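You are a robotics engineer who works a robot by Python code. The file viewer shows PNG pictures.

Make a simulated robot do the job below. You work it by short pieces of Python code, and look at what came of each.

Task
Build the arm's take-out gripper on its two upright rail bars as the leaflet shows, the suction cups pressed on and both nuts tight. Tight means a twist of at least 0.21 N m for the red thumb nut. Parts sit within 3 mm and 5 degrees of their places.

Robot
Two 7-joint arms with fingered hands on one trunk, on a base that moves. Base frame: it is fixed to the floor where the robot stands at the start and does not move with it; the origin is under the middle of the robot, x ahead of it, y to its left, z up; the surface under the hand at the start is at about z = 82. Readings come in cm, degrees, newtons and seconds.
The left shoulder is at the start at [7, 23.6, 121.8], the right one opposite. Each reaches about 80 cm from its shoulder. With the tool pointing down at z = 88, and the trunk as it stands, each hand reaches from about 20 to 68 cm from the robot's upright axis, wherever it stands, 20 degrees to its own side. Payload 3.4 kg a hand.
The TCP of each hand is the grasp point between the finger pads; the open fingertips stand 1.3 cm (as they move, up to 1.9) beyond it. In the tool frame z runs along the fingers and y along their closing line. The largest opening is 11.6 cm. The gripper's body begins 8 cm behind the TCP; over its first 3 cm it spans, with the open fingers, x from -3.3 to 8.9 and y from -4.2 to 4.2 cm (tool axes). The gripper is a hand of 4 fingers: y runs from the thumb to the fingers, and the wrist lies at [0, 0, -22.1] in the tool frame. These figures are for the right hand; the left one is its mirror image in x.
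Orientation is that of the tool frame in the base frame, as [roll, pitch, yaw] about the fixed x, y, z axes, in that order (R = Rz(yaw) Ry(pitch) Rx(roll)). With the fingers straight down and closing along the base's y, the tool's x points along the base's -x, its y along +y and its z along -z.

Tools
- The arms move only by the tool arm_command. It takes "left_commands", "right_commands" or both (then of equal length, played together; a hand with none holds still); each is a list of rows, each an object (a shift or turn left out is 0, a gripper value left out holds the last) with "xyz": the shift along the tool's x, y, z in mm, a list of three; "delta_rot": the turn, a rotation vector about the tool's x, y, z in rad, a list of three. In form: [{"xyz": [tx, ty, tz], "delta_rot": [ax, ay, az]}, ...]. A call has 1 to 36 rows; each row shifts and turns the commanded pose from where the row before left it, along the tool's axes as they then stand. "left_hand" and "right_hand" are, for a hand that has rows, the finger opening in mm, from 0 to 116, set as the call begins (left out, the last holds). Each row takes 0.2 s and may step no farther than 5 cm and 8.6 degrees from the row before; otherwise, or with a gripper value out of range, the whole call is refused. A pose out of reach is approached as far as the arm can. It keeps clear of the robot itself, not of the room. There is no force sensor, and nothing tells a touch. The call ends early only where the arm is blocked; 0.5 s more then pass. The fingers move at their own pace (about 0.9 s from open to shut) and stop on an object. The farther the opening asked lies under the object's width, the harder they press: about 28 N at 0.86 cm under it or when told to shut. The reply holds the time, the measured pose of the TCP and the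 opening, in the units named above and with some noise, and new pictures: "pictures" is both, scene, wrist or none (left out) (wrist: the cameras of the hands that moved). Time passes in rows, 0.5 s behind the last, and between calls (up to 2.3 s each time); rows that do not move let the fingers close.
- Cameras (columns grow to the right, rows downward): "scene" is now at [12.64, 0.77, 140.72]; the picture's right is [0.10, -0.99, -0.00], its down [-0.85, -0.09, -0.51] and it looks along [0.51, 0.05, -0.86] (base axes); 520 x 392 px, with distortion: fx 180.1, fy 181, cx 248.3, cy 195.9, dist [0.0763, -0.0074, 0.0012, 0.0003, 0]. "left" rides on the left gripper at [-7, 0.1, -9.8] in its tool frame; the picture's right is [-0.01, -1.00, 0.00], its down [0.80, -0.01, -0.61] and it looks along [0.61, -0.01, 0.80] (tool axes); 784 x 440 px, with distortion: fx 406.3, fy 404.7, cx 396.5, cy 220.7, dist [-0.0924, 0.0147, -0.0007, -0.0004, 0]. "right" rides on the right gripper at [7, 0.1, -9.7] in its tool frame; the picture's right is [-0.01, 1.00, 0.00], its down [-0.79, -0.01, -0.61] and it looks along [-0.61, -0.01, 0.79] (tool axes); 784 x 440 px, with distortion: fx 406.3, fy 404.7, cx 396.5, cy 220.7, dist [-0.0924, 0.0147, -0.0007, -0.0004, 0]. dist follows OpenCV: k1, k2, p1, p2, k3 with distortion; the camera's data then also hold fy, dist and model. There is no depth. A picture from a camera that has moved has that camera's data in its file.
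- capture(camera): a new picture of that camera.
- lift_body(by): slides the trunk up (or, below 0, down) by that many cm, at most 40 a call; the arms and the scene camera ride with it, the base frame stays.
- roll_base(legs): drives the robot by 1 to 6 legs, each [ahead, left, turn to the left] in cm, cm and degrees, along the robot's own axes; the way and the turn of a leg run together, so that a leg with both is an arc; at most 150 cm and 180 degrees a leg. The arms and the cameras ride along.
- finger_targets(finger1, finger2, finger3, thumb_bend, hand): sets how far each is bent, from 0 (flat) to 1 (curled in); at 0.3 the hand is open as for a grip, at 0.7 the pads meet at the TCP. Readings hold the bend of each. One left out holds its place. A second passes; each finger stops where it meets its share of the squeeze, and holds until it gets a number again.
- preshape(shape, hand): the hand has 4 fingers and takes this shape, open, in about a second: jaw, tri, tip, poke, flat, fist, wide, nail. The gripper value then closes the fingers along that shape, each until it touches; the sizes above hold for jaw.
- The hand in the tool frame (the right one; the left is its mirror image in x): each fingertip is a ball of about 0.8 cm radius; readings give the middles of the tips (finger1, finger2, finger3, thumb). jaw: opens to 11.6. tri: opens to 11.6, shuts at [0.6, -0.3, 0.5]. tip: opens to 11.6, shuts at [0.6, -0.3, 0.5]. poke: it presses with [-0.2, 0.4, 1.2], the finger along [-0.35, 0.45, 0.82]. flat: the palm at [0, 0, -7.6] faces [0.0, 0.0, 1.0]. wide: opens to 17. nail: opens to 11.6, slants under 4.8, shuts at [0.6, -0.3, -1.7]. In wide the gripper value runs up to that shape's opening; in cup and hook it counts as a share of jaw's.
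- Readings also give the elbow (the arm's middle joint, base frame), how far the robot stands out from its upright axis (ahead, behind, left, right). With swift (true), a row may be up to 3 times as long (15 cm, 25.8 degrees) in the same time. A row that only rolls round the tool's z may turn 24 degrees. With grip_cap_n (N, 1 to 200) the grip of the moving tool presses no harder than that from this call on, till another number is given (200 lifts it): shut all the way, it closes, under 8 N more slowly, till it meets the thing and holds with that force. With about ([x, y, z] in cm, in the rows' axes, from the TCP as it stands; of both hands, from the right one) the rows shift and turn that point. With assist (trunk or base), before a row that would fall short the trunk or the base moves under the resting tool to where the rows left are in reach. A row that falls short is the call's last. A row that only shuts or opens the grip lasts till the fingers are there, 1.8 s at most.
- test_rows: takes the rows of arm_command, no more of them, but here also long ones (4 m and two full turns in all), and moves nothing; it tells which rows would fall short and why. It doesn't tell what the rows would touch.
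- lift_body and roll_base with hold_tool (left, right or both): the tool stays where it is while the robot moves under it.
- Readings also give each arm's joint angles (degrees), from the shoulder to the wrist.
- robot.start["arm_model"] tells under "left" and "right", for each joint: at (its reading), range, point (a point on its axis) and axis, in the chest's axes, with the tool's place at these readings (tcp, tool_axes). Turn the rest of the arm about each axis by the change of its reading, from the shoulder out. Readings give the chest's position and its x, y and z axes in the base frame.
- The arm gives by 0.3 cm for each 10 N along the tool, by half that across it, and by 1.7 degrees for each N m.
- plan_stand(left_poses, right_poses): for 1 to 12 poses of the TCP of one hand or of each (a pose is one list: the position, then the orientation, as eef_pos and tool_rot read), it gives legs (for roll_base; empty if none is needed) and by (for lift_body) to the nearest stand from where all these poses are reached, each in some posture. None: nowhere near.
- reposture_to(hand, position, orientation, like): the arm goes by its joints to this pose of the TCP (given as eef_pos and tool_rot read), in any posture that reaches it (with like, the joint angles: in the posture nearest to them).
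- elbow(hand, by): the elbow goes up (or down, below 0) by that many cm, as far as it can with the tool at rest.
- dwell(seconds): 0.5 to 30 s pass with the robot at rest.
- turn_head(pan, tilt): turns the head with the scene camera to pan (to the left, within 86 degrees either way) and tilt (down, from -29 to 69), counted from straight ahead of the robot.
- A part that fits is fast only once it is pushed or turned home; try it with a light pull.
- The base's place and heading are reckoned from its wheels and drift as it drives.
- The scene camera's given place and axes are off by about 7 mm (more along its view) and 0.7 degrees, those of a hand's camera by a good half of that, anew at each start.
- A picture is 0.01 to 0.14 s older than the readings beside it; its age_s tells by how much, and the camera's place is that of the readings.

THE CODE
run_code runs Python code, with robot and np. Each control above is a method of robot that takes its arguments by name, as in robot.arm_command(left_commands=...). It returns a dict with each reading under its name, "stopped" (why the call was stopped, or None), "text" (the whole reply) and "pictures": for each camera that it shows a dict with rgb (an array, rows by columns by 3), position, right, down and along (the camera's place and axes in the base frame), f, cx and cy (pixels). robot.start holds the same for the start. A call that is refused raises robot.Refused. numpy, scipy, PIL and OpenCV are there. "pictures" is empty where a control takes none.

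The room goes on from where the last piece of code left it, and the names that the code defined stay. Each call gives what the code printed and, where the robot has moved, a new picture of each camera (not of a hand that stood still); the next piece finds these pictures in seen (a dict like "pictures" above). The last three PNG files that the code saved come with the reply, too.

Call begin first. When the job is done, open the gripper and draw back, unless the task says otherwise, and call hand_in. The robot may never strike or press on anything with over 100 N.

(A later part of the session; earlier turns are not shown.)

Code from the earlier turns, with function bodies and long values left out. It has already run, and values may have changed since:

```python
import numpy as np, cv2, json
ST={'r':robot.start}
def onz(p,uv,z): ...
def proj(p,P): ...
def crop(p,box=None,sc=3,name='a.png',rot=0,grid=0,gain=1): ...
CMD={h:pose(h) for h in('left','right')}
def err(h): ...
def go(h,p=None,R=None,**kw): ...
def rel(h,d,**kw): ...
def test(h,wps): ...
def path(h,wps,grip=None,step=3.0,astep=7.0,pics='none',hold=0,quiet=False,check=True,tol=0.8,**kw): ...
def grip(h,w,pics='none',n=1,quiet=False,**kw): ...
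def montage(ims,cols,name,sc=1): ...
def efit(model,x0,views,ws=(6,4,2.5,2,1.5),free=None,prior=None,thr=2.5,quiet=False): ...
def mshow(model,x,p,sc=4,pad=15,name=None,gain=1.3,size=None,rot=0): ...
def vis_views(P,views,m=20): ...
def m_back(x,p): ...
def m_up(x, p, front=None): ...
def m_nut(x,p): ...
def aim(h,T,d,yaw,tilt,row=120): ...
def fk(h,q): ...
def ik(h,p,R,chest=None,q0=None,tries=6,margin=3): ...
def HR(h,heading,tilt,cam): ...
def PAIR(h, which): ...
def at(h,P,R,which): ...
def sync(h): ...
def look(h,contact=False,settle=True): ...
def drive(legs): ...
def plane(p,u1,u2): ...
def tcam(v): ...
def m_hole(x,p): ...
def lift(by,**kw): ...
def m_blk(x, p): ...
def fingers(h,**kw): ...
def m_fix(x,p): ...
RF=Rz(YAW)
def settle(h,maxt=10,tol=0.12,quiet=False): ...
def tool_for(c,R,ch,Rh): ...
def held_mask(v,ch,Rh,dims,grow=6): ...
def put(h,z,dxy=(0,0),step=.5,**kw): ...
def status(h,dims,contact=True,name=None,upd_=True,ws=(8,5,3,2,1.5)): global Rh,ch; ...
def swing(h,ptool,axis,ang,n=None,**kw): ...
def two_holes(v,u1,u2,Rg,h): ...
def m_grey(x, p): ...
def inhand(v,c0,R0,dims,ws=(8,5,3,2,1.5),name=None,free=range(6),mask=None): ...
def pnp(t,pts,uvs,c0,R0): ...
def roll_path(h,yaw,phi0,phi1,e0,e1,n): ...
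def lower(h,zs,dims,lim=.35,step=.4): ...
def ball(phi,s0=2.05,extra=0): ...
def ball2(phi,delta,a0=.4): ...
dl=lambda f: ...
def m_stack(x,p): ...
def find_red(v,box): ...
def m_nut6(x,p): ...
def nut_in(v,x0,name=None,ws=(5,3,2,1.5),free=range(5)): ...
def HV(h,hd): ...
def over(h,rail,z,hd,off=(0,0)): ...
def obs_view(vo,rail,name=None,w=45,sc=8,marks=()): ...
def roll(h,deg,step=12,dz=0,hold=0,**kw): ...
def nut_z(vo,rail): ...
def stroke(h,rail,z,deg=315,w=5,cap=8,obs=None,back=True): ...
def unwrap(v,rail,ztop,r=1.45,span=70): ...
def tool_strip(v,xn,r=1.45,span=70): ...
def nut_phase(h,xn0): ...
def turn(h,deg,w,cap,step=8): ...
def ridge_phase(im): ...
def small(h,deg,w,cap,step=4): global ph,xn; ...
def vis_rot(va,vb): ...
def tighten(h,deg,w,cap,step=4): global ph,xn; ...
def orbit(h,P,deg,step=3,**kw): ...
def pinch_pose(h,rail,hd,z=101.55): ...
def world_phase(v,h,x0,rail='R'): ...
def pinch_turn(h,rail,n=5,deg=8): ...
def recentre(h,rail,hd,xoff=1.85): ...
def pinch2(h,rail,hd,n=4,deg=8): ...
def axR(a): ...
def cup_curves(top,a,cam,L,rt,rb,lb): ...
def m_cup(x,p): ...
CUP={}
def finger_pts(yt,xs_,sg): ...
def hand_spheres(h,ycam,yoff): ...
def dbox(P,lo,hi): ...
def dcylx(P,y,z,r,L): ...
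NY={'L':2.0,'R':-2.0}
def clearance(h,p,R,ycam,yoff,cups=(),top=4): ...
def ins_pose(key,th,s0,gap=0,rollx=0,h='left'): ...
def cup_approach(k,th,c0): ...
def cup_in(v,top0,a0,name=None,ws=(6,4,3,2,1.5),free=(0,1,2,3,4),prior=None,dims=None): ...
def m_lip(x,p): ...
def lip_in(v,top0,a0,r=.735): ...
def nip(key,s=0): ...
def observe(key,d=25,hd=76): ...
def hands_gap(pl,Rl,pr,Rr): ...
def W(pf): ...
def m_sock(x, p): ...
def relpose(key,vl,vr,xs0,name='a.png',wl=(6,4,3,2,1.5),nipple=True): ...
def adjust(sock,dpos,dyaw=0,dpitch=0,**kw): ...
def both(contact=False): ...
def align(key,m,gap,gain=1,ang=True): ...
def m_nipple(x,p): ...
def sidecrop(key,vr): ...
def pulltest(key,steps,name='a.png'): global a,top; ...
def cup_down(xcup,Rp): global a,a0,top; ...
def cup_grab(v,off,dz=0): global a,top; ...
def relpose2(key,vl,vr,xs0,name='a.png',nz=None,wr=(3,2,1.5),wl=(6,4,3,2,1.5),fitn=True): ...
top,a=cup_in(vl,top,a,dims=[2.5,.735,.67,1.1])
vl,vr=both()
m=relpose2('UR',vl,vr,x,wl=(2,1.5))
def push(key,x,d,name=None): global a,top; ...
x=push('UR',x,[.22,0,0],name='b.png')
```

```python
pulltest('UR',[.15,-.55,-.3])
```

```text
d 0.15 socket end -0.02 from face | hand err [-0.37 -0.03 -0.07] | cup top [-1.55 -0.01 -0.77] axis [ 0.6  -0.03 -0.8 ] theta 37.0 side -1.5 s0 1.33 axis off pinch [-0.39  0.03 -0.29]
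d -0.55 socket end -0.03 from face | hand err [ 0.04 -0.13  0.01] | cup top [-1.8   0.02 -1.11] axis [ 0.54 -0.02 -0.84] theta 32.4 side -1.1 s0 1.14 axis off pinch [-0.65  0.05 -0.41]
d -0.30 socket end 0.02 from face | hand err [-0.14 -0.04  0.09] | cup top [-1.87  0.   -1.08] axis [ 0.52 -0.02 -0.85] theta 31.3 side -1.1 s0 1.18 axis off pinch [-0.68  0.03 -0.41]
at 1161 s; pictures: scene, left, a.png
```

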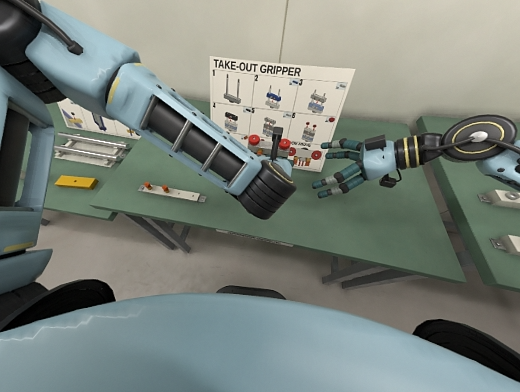

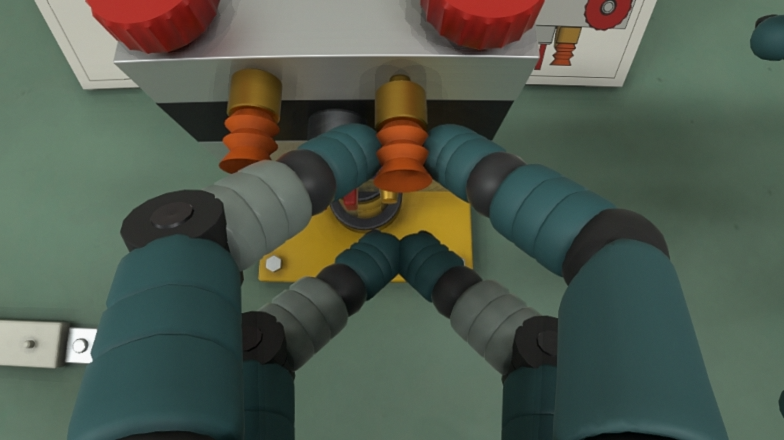

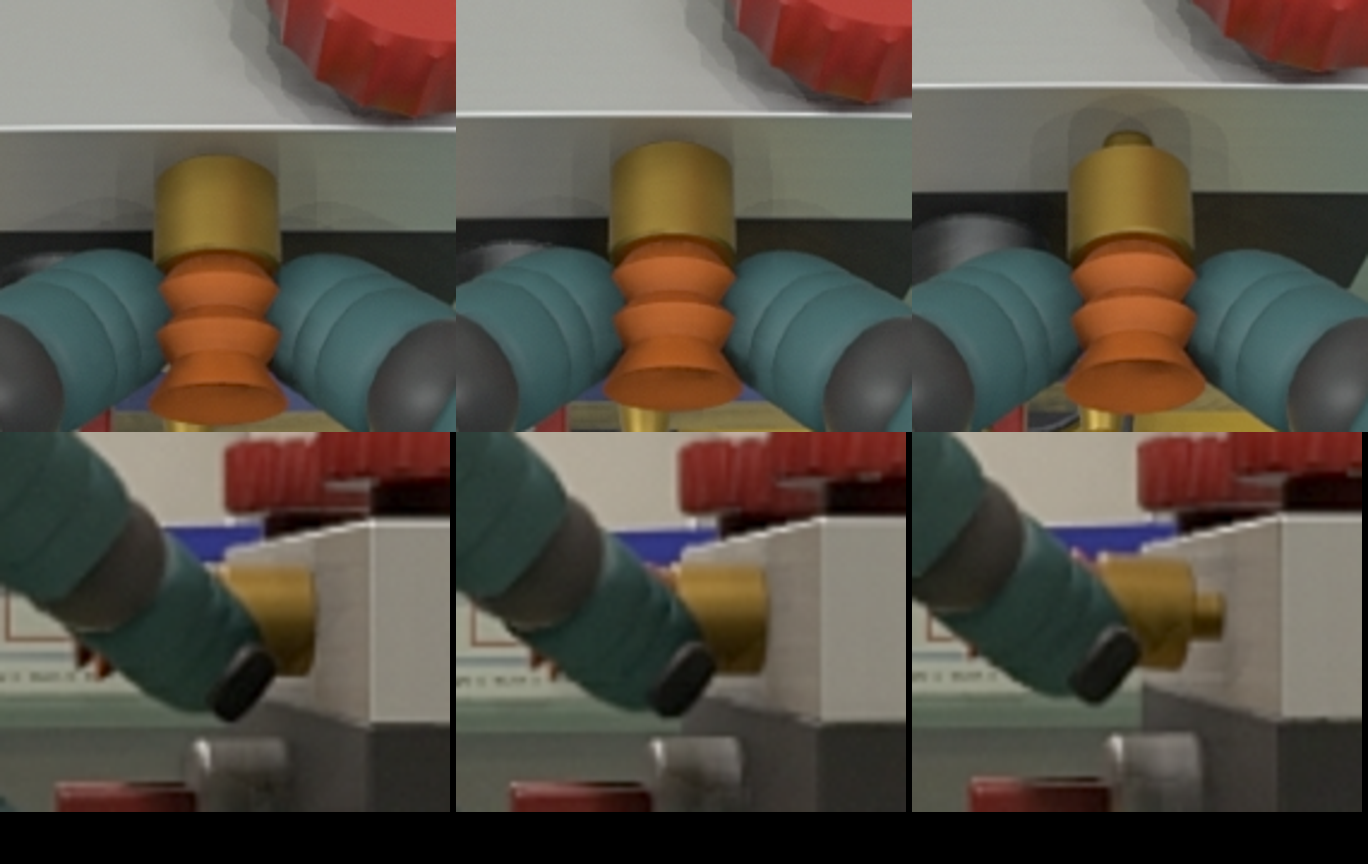

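```python
from scipy.ndimage import gaussian_filter1d
def rows_(v):
    im=v['rgb'].astype(float)
    # socket top edge (brass against grey) and the bright front edge of the bar
    c=im[:,396:407].mean(1);yb=c[:,0]-c[:,2]
    g=np.gradient(gaussian_filter1d(yb,.7));i=65+np.argmax(g[65:100]);s=i+(g[i-1]-g[i+1])/(2*(g[i-1]-2*g[i]+g[i+1]))
    L=im[:,380:420].mean((1,2));g=-np.gradient(gaussian_filter1d(L,.7));j=40+np.argmax(g[40:int(s)-3]);b=j+(g[j-1]-g[j+1])/(2*(g[j-1]-2*g[j]+g[j+1]))
    return s,b
def steps(key,ds,name='a.png',pick=None):
    ims=[];ims2=[];global XC
    for d in ds:
        d=np.array([d,0,0.]) if np.isscalar(d) else np.array(d,float)
        if np.any(d): rel('left',RF@d,step=.15,quiet=True,hold=1,check=False)
        XC+=d[0]
        vl,vr=both(contact=True);s,b=rows_(vl)
        print('cmd %.2f  socket row %.2f bar row %.2f diff %.2f | err'%(XC,s,b,s-b),RF.T@err('left')[0])
        ims.append(crop(vl,(310,20,500,200),2.4,None,gain=1.3));ims2.append(sidecrop(key,vr))
    pick=pick or list(range(len(ds)))[-3:]
    montage([ims[i] for i in pick]+[ims2[i] for i in pick],len(pick),name)
XC=-.37
steps('UR',[0,.2,.15,.15,.15,.2],pick=[0,3,5])
```

```text
cmd -0.37  socket row 80.22 bar row 56.10 diff 24.12 | err [-0.14 -0.04  0.09]
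cmd -0.17  socket row 79.54 bar row 61.30 diff 18.24 | err [-0.14 -0.09  0.09]
cmd -0.02  socket row 81.14 bar row 68.07 diff 13.07 | err [-0.1  -0.16  0.06]
cmd 0.13  socket row 82.18 bar row 70.65 diff 11.53 | err [-0.09 -0.04 -0.02]
cmd 0.28  socket row 83.32 bar row 72.40 diff 10.92 | err [-0.19 -0.04 -0.02]
cmd 0.48  socket row 83.26 bar row 73.41 diff 9.85 | err [-0.46 -0.08  0.01]
at 1170 s; pictures: scene, left, a.png
```

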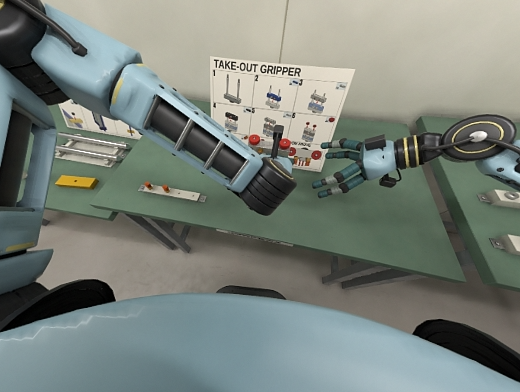

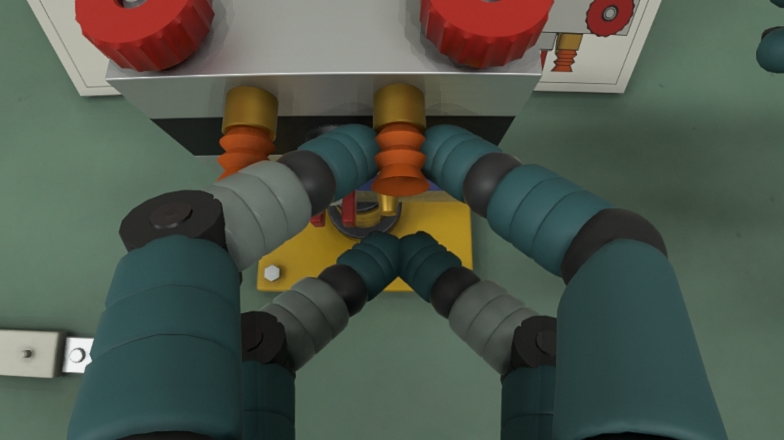

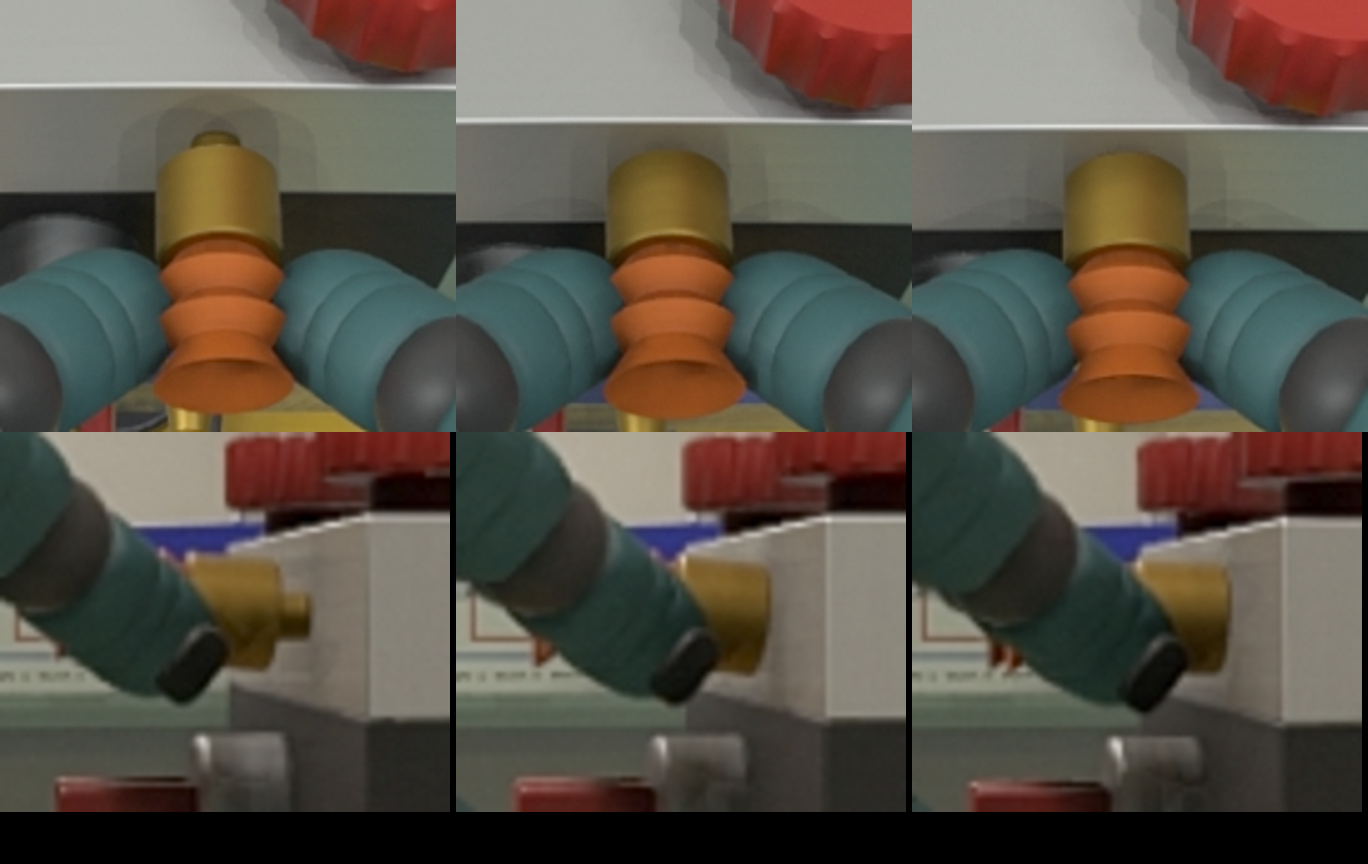

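```python
def sidecrop(key,vr,z=5,gain=1.3):
    u=proj(vr,nip(key,1.0));return crop(vr,(u[0]-45,u[1]-38,u[0]+45,u[1]+38),z,None,gain=gain,rot=180)
steps('UR',[[0,0,-.1],[0,0,-.08],[.12,0,0]])
vl,vr=both(contact=True)
top,a=cup_in(vl,np.array([-1.56,0,-.73]),np.array([.6,-.02,-.8]),ws=(8,6,4,3,2,1.5),dims=[2.5,.735,.67,1.1],name='b.png')
```

```text
cmd 0.48  socket row 82.84 bar row 72.71 diff 10.13 | err [-0.46 -0.08  0.08]
cmd 0.48  socket row 83.03 bar row 72.11 diff 10.92 | err [-0.29 -0.05  0.04]
cmd 0.60  socket row 83.70 bar row 72.84 diff 10.86 | err [-0.39 -0.04  0.05]
cup top [-1.53  0.04 -0.78] axis [ 0.64 -0.02 -0.77] theta 39.5 side -1.1 s0 1.33 axis off pinch [-0.41  0.07 -0.34]
at 1175 s; pictures: scene, a.png, b.png
```

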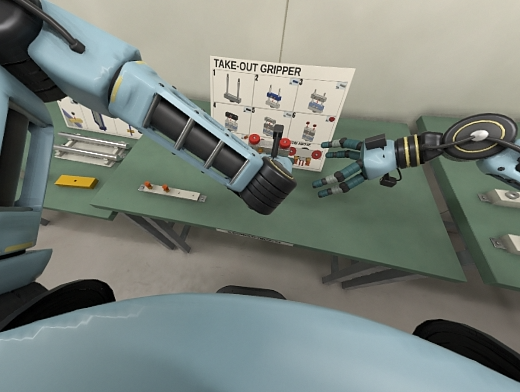

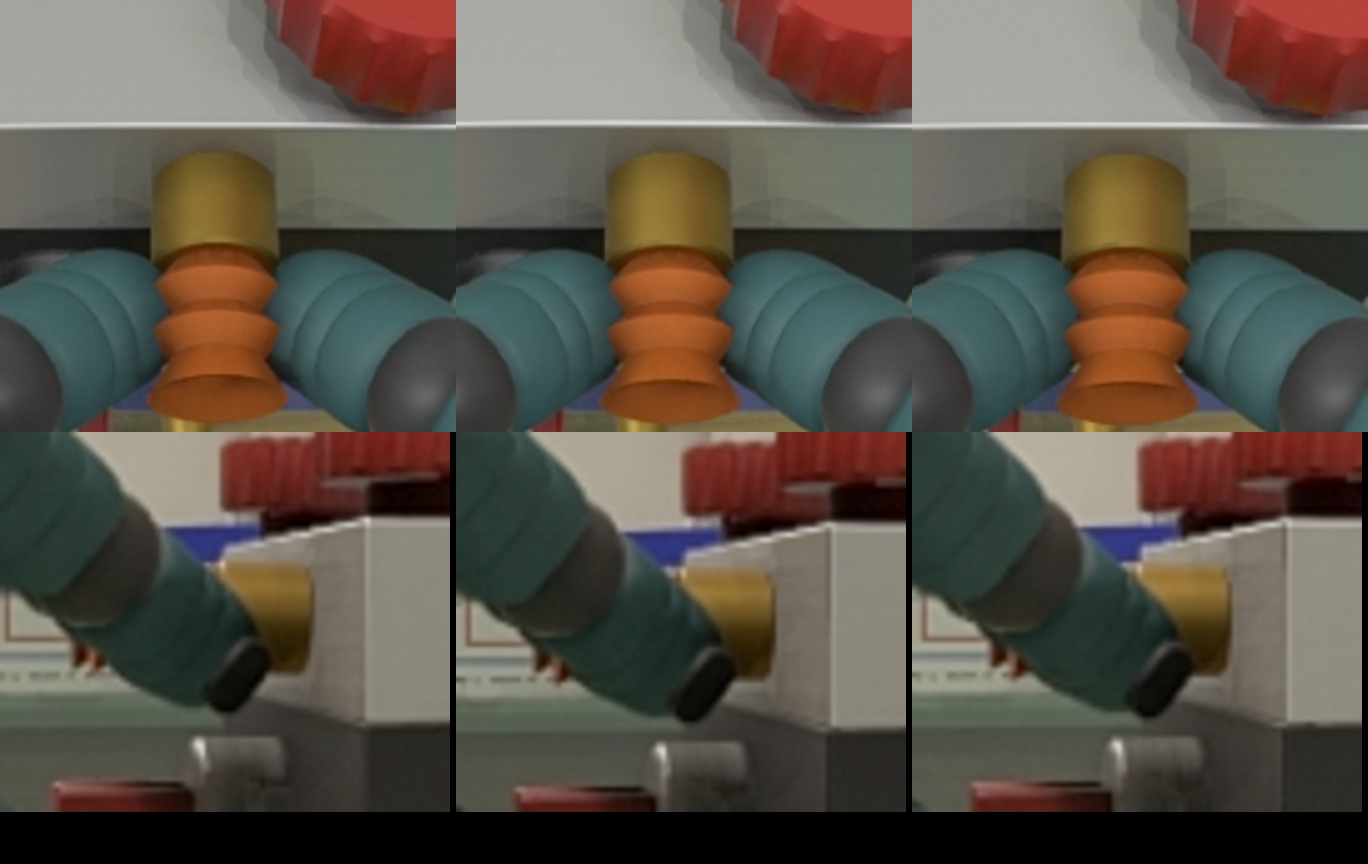

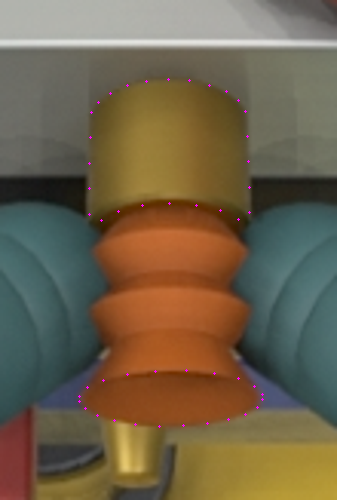

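```python
steps('UR',[-.3,-.15,-.1,-.1,-.1],pick=[1,3,4])
```

```text
cmd 0.30  socket row 81.79 bar row 70.83 diff 10.96 | err [-0.14 -0.04  0.04]
cmd 0.15  socket row 80.21 bar row 69.21 diff 11.01 | err [-0.18 -0.11  0.14]
cmd 0.05  socket row 79.12 bar row 68.17 diff 10.95 | err [-0.1  -0.14  0.13]
cmd -0.05  socket row 77.90 bar row 67.01 diff 10.89 | err [ 0.17 -0.07  0.01]
cmd -0.15  socket row 78.06 bar row 67.17 diff 10.89 | err [ 0.26 -0.07  0.03]
at 1184 s; pictures: scene, a.png
```

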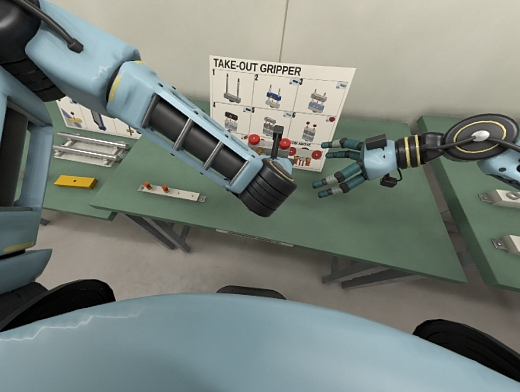

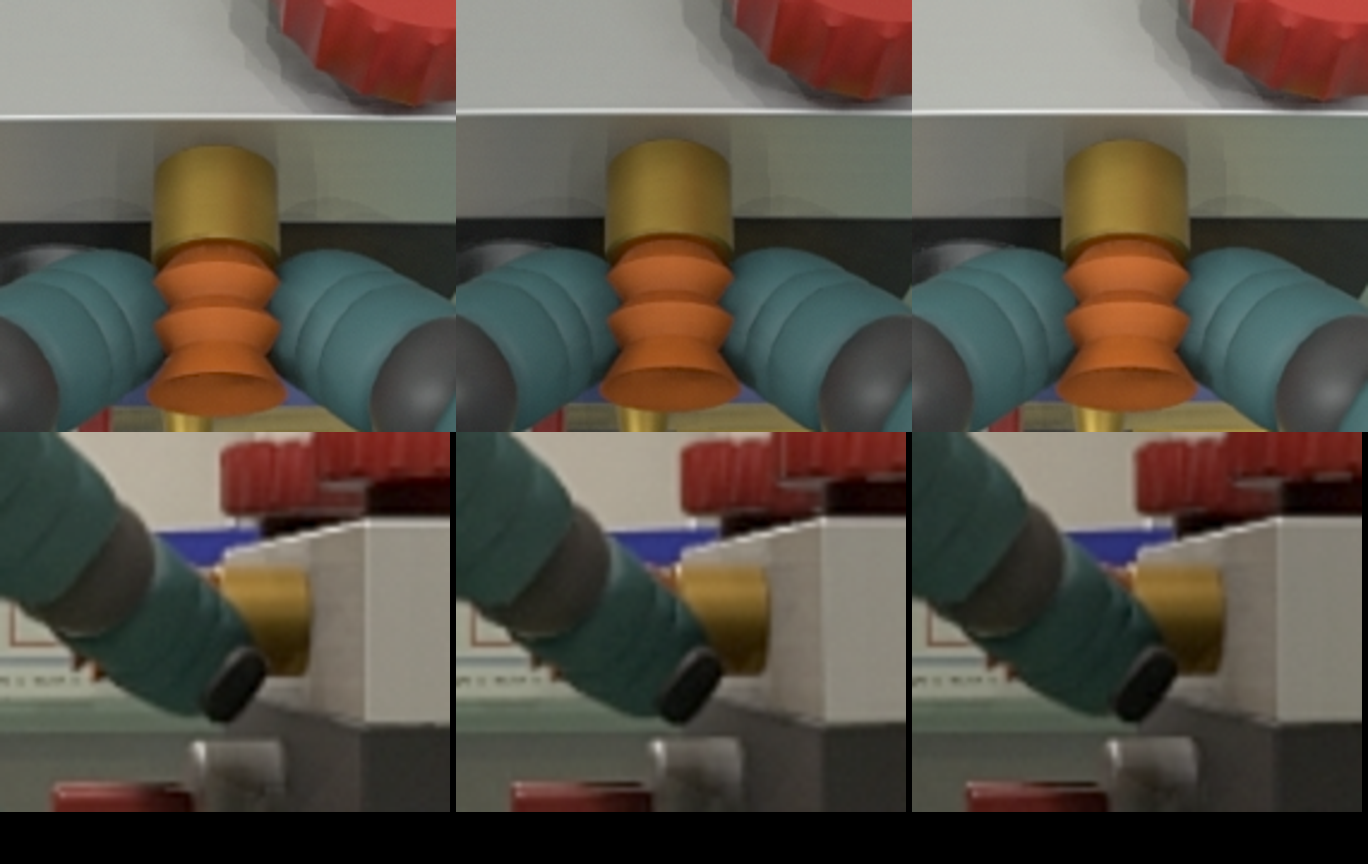

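```python
steps('UR',[.6,-.3],name='b.png')
grip('left',16);settle('left',quiet=True);print(ST['r']['left_fingertips'])
steps('UR',[0])
```

```text
cmd 0.45  socket row 83.05 bar row 72.13 diff 10.92 | err [-0.35  0.05  0.11]
cmd 0.15  socket row 79.59 bar row 68.61 diff 10.98 | err [-0.    0.04  0.02]
left w 1.33 bend [0.65, 0.7, 0.69, 0.65] tips [[-1.91, 1.56, 0.33], [1.94, 0.84, 0.43], [1.94, -0.9, 0.41], [-1.87, -1.32, 0.42]] err [-0.18 -0.01  0.09] [0.13 0.08 0.2 ]
[[-1.86, 1.52, 0.27], [1.94, 0.84, 0.43], [1.94, -0.9, 0.41], [-1.87, -1.32, 0.42]]
cmd 0.15  socket row 77.51 bar row 66.27 diff 11.24 | err [-0.2  -0.02  0.1 ]
at 1191 s; pictures: scene, left, b.png, a.png
```

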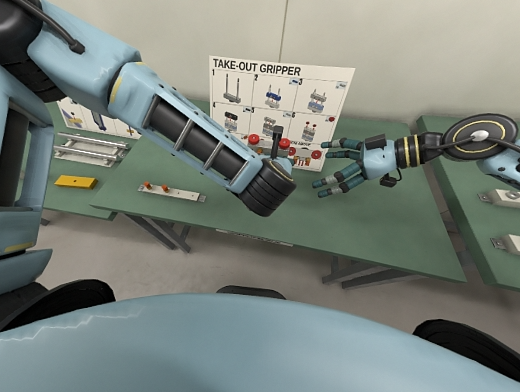

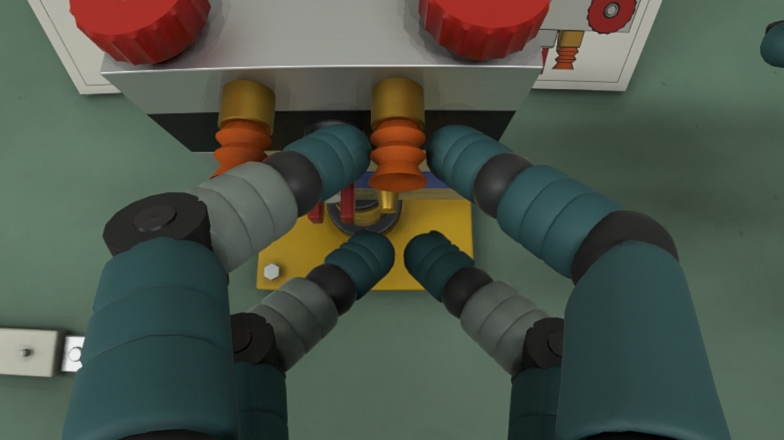

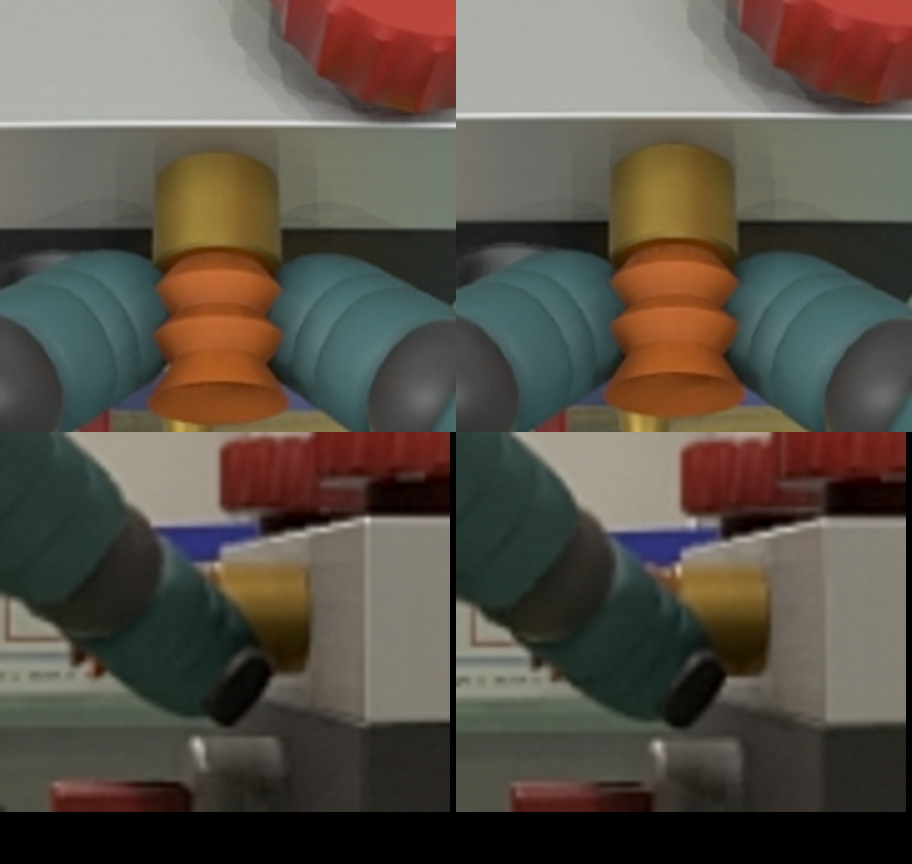

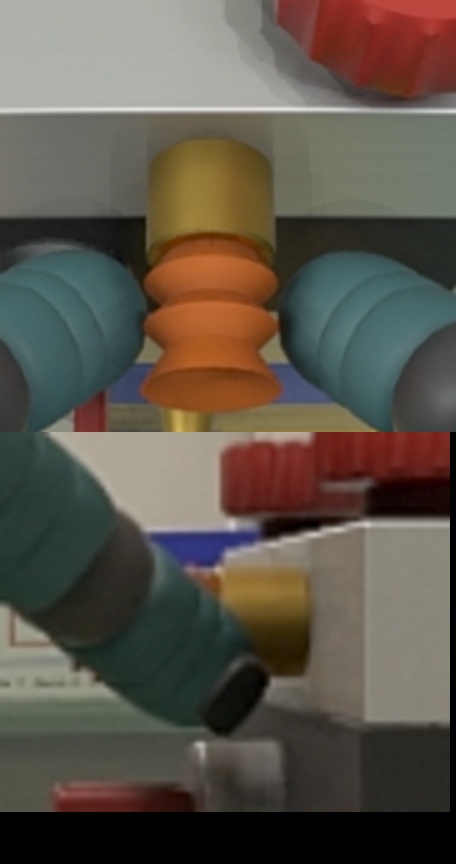

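```python
p,R=CMD['left']
for b in (0,.3,.6,1.0):
    print(b,[clearance('left',p+RF@[-b,0,0],R,w,w-.4,cups=('UL',))[:2] for w in (1.45,1.75)])
rel('left',RF@np.array([-.4,.05,0]),step=.15,quiet=True,check=False)
grip('left',20,quiet=True);settle('left',quiet=True);print(ST['r']['left_fingertips'])
steps('UR',[0],name='b.png')
```

```text
0 [[(0.08, 'UL'), (0.11, 'jaws')], [(-0.08, 'UL'), (0.05, 'jaws')]]
0.3 [[(0.24, 'UL'), (0.39, 'jaws')], [(0.06, 'UL'), (0.34, 'jaws')]]
0.6 [[(0.42, 'UL'), (0.51, 'nipper')], [(0.22, 'UL'), (0.47, 'nipper')]]
1.0 [[(0.64, 'UL'), (0.67, 'nipper')], [(0.4, 'UL'), (0.63, 'nipper')]]
[[-1.86, 2.11, 0.4], [1.92, 1.79, 0.34], [1.91, -1.83, 0.49], [-1.9, -1.64, 0.36]]
cmd 0.15  socket row 67.05 bar row 55.12 diff 11.93 | err [-0.1  -0.23  0.22]
at 1195 s; pictures: scene, left, b.png
```

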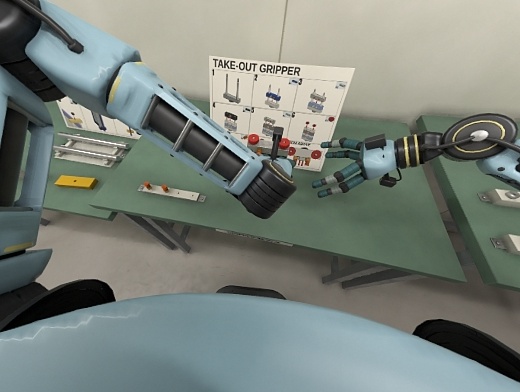

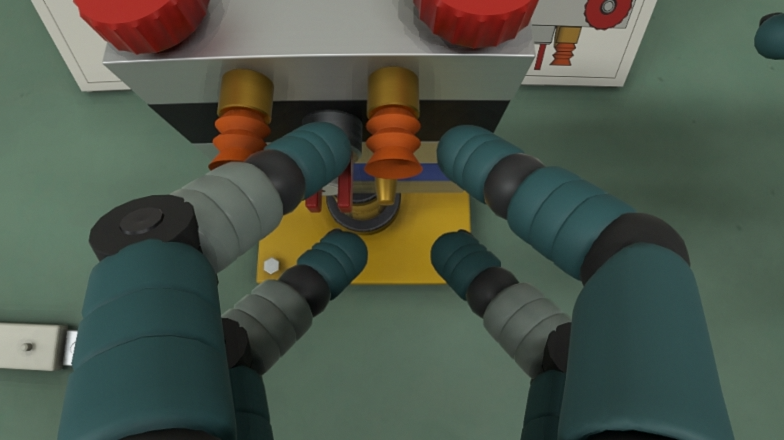

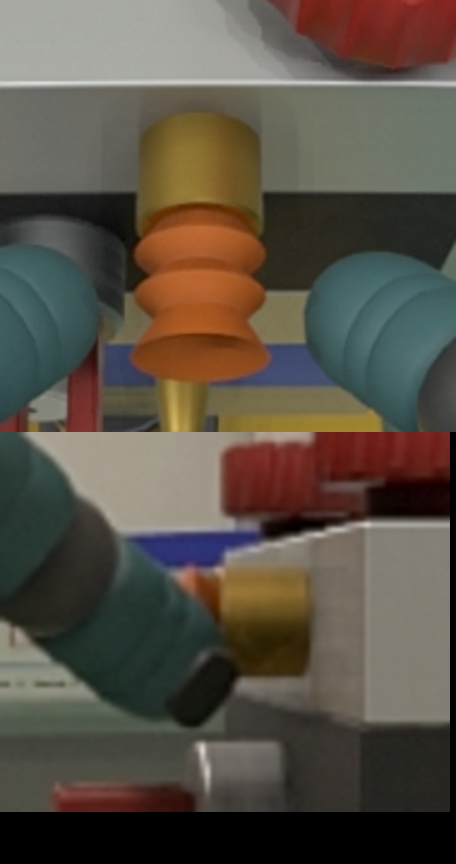

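```python
rel('left',RF@np.array([-.3,-.3,.1]),step=.15,quiet=True,check=False);print(RF.T@err('left')[0])
rel('left',RF@np.array([-1.3,0,0]),step=.3,quiet=True,check=False);print(RF.T@err('left')[0])
vl1=look('left')
rel('left',RF@np.array([-2.5,0,0]),step=.6,quiet=True)
vl,vr=both()
for k in ('UL','UR'):
    x0=np.array([-1.32,NY[k[1]],99.42,0,0,.67,.735,2.5])
    print(k,efit(m_sock,x0,[vl1,vr] if k=='UR' else [vl1],ws=(6,4,3,2,1.5),free=(0,1,2,3,4),quiet=True,prior=[.3,.3,.1,5,5,1,1,1]))
montage([crop(vl1,(190,0,500,220),2.8,None,gain=1.3),sidecrop('UR',vr,8)],2,'a.png')
```

```text
[-0.02 -0.12  0.02]
[0.01 0.02 0.05]
UL [-1.44  1.83 99.65 -0.38 -1.21  0.67  0.73  2.5 ]
UR [-1.33 -2.05 99.53 -0.11 -2.58  0.67  0.73  2.5 ]
at 1201 s; pictures: scene, left, a.png
```

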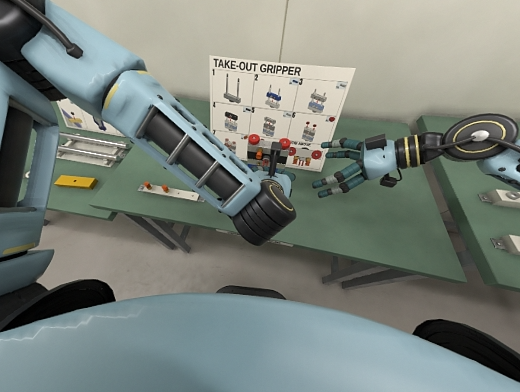

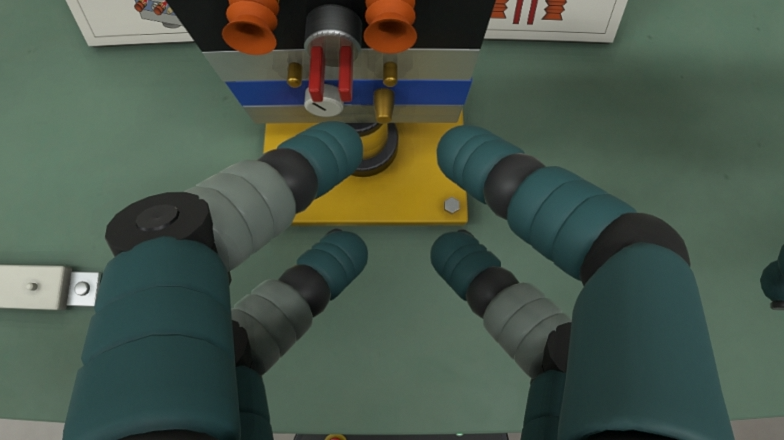

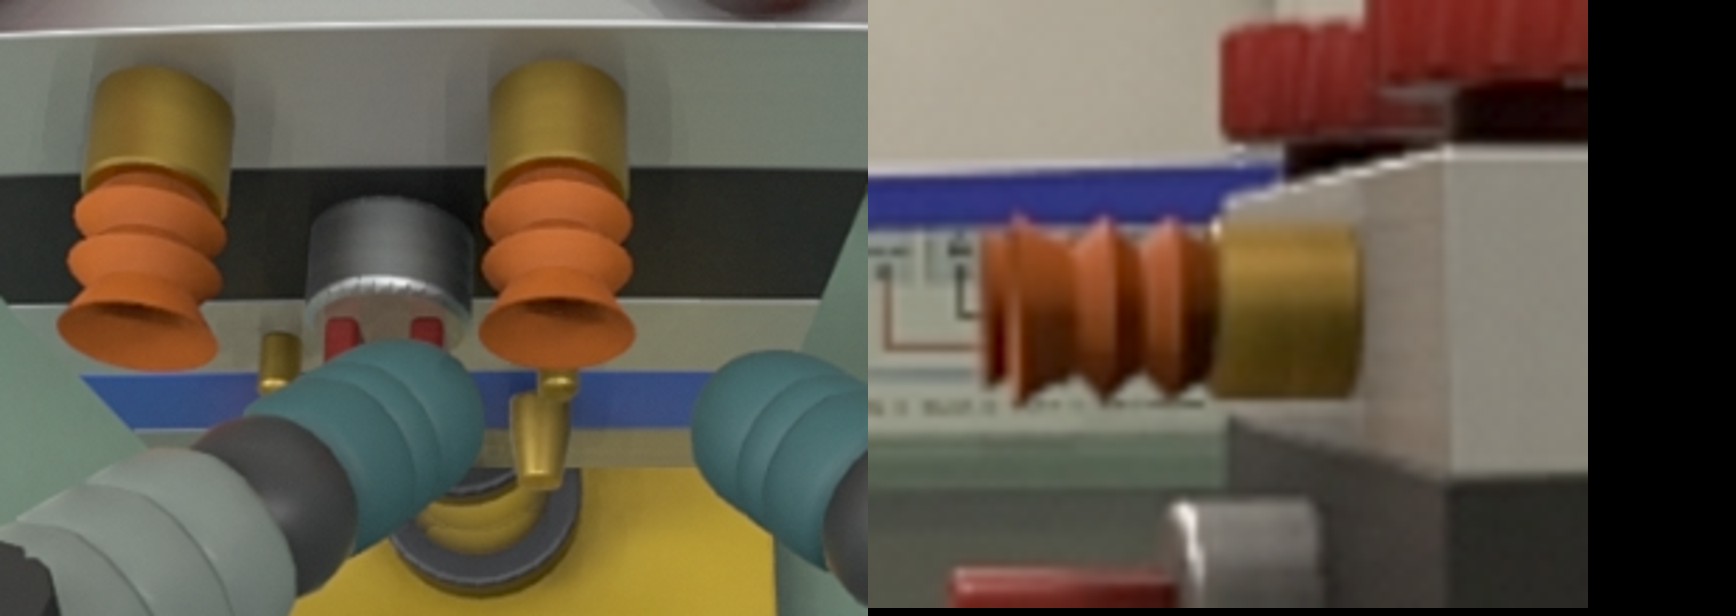

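```python
for key,cups in (('DL',('UL','UR')),('DR',('UL','UR','DL'))):
    for th in (15,20,25,30,35):
        for rx in (-15,0,15):
            p,R=ins_pose(key,th,1.4,0,rollx=rx)
            print(key,th,rx,clearance('left',p,R,1.25,.6,cups=cups,top=3),clearance('left',p,R,1.8,1.8,cups=cups,top=2))
```

```text
DL 15 -15 [(0.18, 'jaws'), (0.33, 'DL'), (0.38, 'stack')] [(0.08, 'jaws'), (0.34, 'nipper')]
DL 15 0 [(0.33, 'DL'), (0.38, 'stack'), (0.69, 'gauge')] [(0.38, 'stack'), (0.8, 'nipper')]
DL 15 15 [(0.33, 'DL'), (0.38, 'stack'), (0.4, 'gauge')] [(0.38, 'stack'), (0.46, 'gauge')]
DL 20 -15 [(0.01, 'jaws'), (0.33, 'DL'), (0.4, 'stack')] [(-0.09, 'jaws'), (0.32, 'nipper')]
DL 20 0 [(0.33, 'DL'), (0.4, 'stack'), (0.6, 'jaws')] [(0.4, 'stack'), (0.65, 'jaws')]
DL 20 15 [(0.33, 'DL'), (0.4, 'stack'), (0.41, 'gauge')] [(0.4, 'stack'), (0.47, 'gauge')]
DL 25 -15 [(-0.17, 'jaws'), (0.33, 'DL'), (0.43, 'stack')] [(-0.25, 'jaws'), (0.3, 'nipper')]
DL 25 0 [(0.33, 'DL'), (0.4, 'jaws'), (0.43, 'stack')] [(0.43, 'stack'), (0.49, 'jaws')]
DL 25 15 [(0.33, 'DL'), (0.41, 'gauge'), (0.43, 'stack')] [(0.43, 'stack'), (0.47, 'gauge')]
DL 30 -15 [(-0.34, 'jaws'), (0.33, 'DL'), (0.45, 'nipper')] [(-0.42, 'jaws'), (0.26, 'nipper')]
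DL 30 0 [(0.2, 'jaws'), (0.33, 'DL'), (0.46, 'stack')] [(0.33, 'jaws'), (0.46, 'stack')]
DL 30 15 [(0.33, 'DL'), (0.41, 'gauge'), (0.46, 'stack')] [(0.46, 'stack'), (0.47, 'gauge')]
DL 35 -15 [(-0.5, 'jaws'), (0.33, 'DL'), (0.39, 'nipper')] [(-0.58, 'jaws'), (0.22, 'nipper')]
DL 35 0 [(0.01, 'jaws'), (0.33, 'DL'), (0.5, 'stack')] [(0.18, 'jaws'), (0.5, 'stack')]
DL 35 15 [(0.33, 'DL'), (0.36, 'gauge'), (0.5, 'stack')] [(0.47, 'gauge'), (0.5, 'stack')]
DR 15 -15 [(0.22, 'DL'), (0.33, 'DR'), (0.38, 'stack')] [(-0.05, 'DL'), (0.38, 'stack')]
DR 15 0 [(0.31, 'DL'), (0.33, 'DR'), (0.38, 'stack')] [(-0.0, 'DL'), (0.38, 'stack')]
DR 15 15 [(0.18, 'jaws'), (0.33, 'DR'), (0.38, 'stack')] [(0.08, 'jaws'), (0.34, 'nipper')]
DR 20 -15 [(0.14, 'DL'), (0.33, 'DR'), (0.4, 'stack')] [(-0.12, 'DL'), (0.4, 'stack')]
DR 20 0 [(0.32, 'DL'), (0.33, 'DR'), (0.4, 'stack')] [(0.02, 'DL'), (0.4, 'stack')]
DR 20 15 [(0.01, 'jaws'), (0.33, 'DR'), (0.4, 'stack')] [(-0.09, 'jaws'), (0.32, 'nipper')]
DR 25 -15 [(0.07, 'DL'), (0.33, 'DR'), (0.43, 'stack')] [(-0.19, 'DL'), (0.43, 'stack')]
DR 25 0 [(0.33, 'DR'), (0.35, 'DL'), (0.4, 'jaws')] [(0.04, 'DL'), (0.43, 'stack')]
DR 25 15 [(-0.17, 'jaws'), (0.33, 'DR'), (0.43, 'stack')] [(-0.25, 'jaws'), (0.3, 'nipper')]
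DR 30 -15 [(0.01, 'DL'), (0.33, 'DR'), (0.46, 'stack')] [(-0.26, 'DL'), (0.46, 'stack')]
DR 30 0 [(0.2, 'jaws'), (0.33, 'DR'), (0.38, 'DL')] [(0.06, 'DL'), (0.33, 'jaws')]
DR 30 15 [(-0.34, 'jaws'), (0.33, 'DR'), (0.45, 'nipper')] [(-0.42, 'jaws'), (0.26, 'nipper')]
DR 35 -15 [(-0.06, 'DL'), (0.33, 'DR'), (0.5, 'stack')] [(-0.35, 'DL'), (0.5, 'stack')]
DR 35 0 [(0.01, 'jaws'), (0.33, 'DR'), (0.41, 'DL')] [(0.1, 'DL'), (0.18, 'jaws')]
DR 35 15 [(-0.5, 'jaws'), (0.33, 'DR'), (0.39, 'nipper')] [(-0.58, 'jaws'), (0.22, 'nipper')]
at 1201 s; pictures: none, as the robot has not moved
```

```python
TH=24
for key in ('DL','DR'):
    pr,Rr=observe(key);p,R=ins_pose(key,TH,1.5,0)
    print(key,pr,clearance('right',pr,Rr,6.6,6.6),hands_gap(p,R,pr,Rr),hands_gap(*ins_pose(key,TH,1.6,4),pr,Rr))
print(test('left',[ins_pose('DL',TH,1.6,6),ins_pose('DL',TH,1.6,0),ins_pose('DL',TH,1.6,5),ins_pose('DR',TH,1.6,5),ins_pose('DR',TH,1.6,-.5)]))
```

```text
DL [ 34.28 -11.45  94.05] [(4.16, 'stack'), (6.39, 'nuts'), (8.2, 'DR'), (8.95, 'brass')] 5.0 4.1
DR [ 33.85 -15.43  94.05] [(8.07, 'stack'), (9.42, 'table'), (9.5, 'nuts'), (11.8, 'plate')] 5.0 4.1
every row is in reach
left fingertips at the last pose, as now bent (base frame): [[37.1, -1.0, 94.4], [35.5, -0.9, 90.9], [35.2, -4.5, 90.9], [36.7, -4.5, 94.4]]
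at 1201 s; pictures: scene
```

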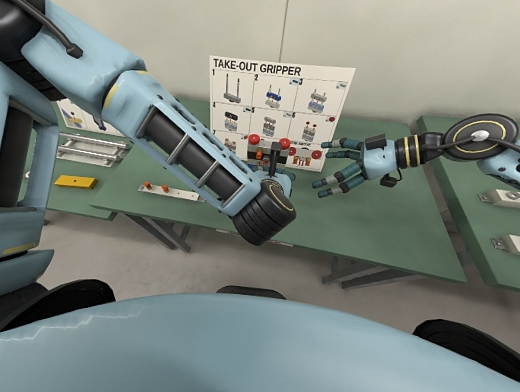

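```python
path('left',[ins_pose('UL',39,1.6,6.5),([30,12,101],HR('left',20,45,'far')),([31,20,98],HR('left',-96,40,'near')),([33,28,96],HR('left',-100,25,'near'))],quiet=True)
pr,Rr=observe('DL');go('right',pr,Rr,quiet=True)
v,xcup,Rp=cup_approach(2,TH,CUP[2]);print(xcup,CUP[2])
mshow(m_cup,xcup,v,size=500,name='b.png',pad=25)
```

```text
fit [33.04 31.22 85.51  0.    0.    2.55  0.73  0.68  1.12] n 41 med 0.22
[33.04 31.22 85.51  0.    0.    2.55  0.73  0.68  1.12] [3.30e+01 3.13e+01 8.55e+01 0.00e+00 0.00e+00 2.58e+00 7.41e-01 6.76e-01 2.34e+09]
at 1210 s; pictures: scene, right, left, b.png
```

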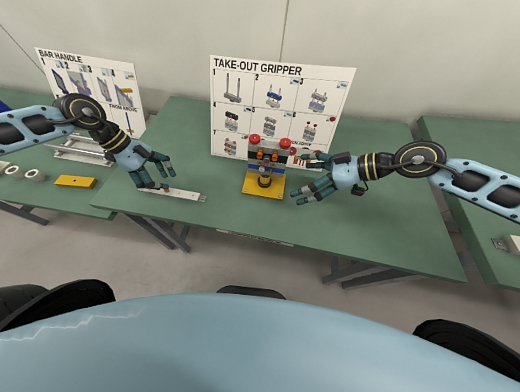

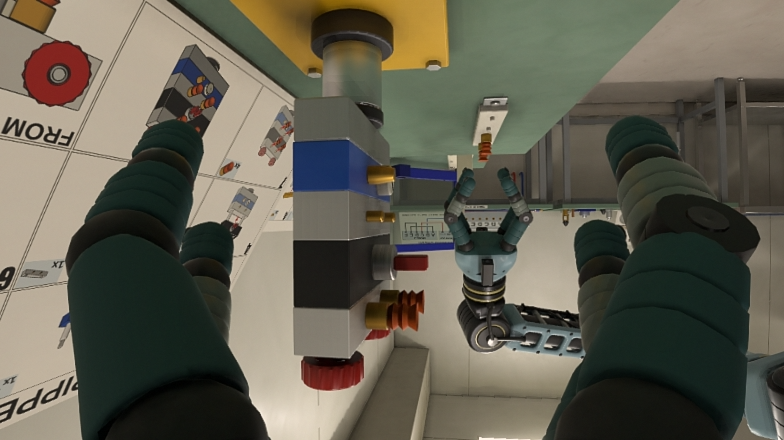

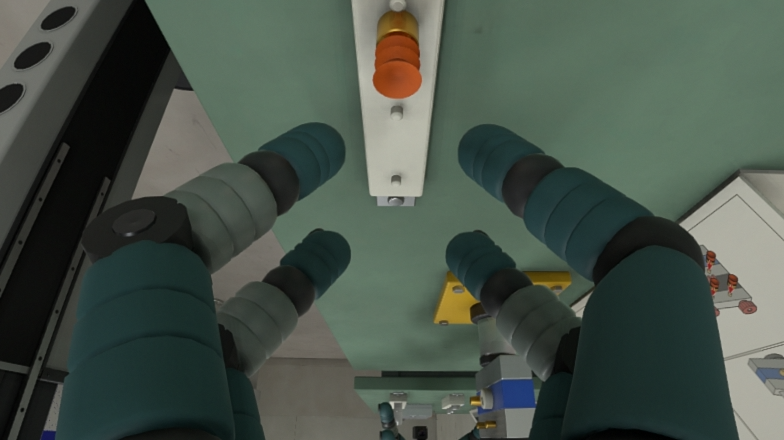

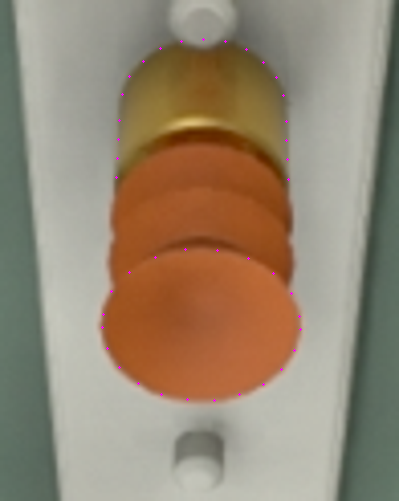

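```python
for y,xx in ((19.9,31.9),(25.62,32.48),(31.22,33.04),(36.9,33.6)):
    print(y,proj(v,np.array([xx,y,82.96])),proj(v,np.array([xx,y,83.7])))
print(onz(v,(398,5),83.0),onz(v,(398,5),83.7))
rel('left',[0,3,3],quiet=True)
v2=look('left')
montage([crop(v2,(300,0,500,260),3,None,gain=1.2),crop(seen['right'],(450,80,530,200),6,None,gain=1.3,rot=180)],2,'a.png')
```

```text
19.9 [397.21 202.12] [397.14 213.3 ]
25.62 [397.36 136.6 ] [397.27 149.52]
31.22 [397.34  27.42] [397.23  41.54]
36.9 [ 396.82 -188.41] [ 396.64 -178.12]
[33.15 32.07 83.  ] [33.19 32.52 83.7 ]
at 1211 s; pictures: scene, left, a.png
```

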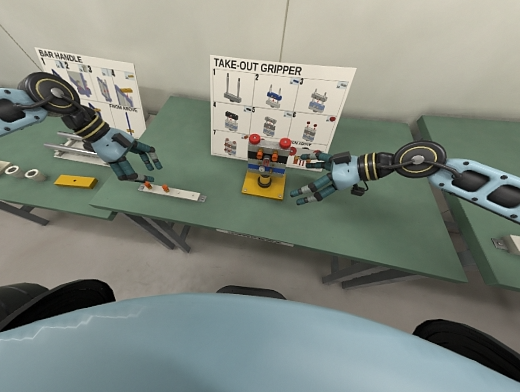

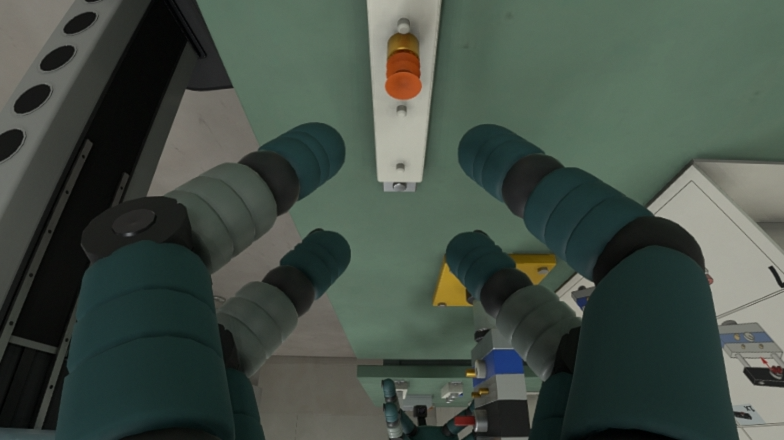

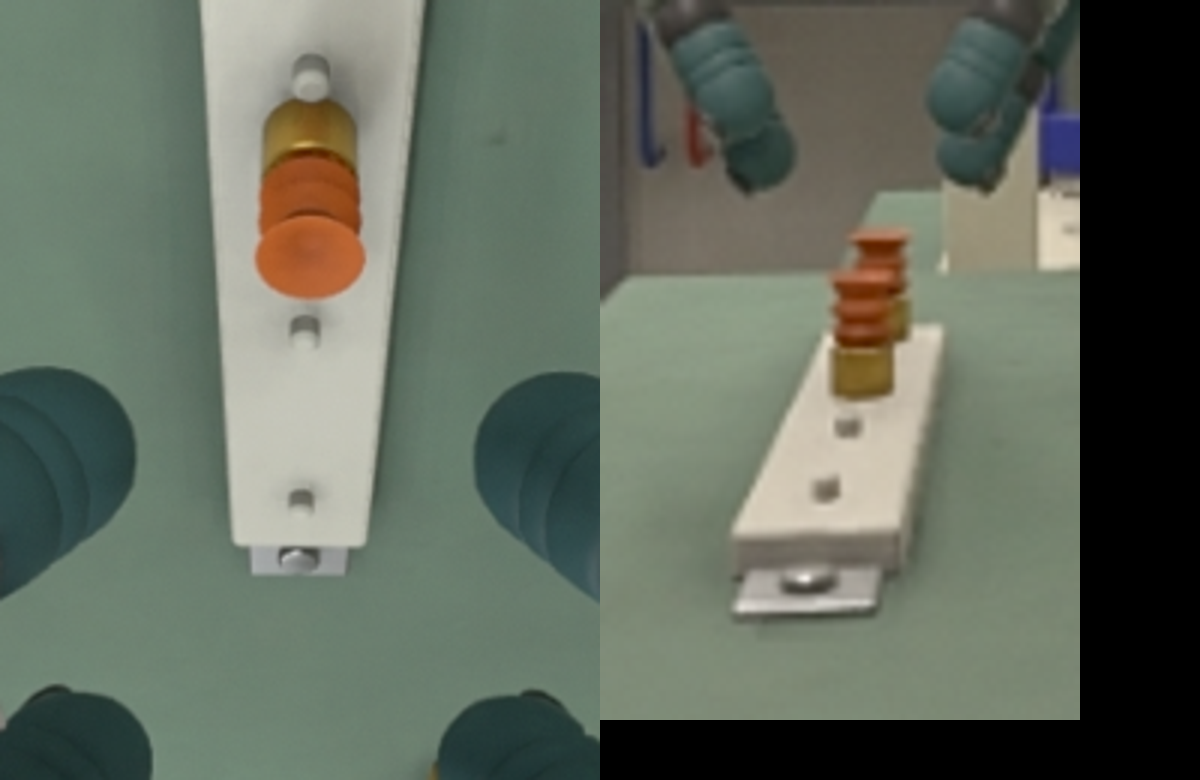

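```python
go('left',at('left',np.r_[xcup[:2],88.2],Rp,'cam'),Rp,quiet=True)
xc2=xcup.copy();xc2[:2]+=[.01,.15]
v,top,off=cup_down(xc2,Rp)
print(err('left'))
vr=look('right',settle=False)
u=proj(vr,np.r_[xcup[:2],85.]);montage([crop(v,(300,20,500,240),3,None,gain=1.2),crop(vr,(u[0]-40,u[1]-30,u[0]+40,u[1]+50),8,None,gain=1.4,rot=180)],2,'a.png')
```

```text
lip [-1.5   0.1  -0.27] s0 1.68 off [0.05 0.1  0.02] world [-0.1  -0.04  0.  ]
(array([ 0.1 , -0.04,  0.07]), array([-0.12, -0.22, -0.14]))
at 1215 s; pictures: scene, left, a.png
```

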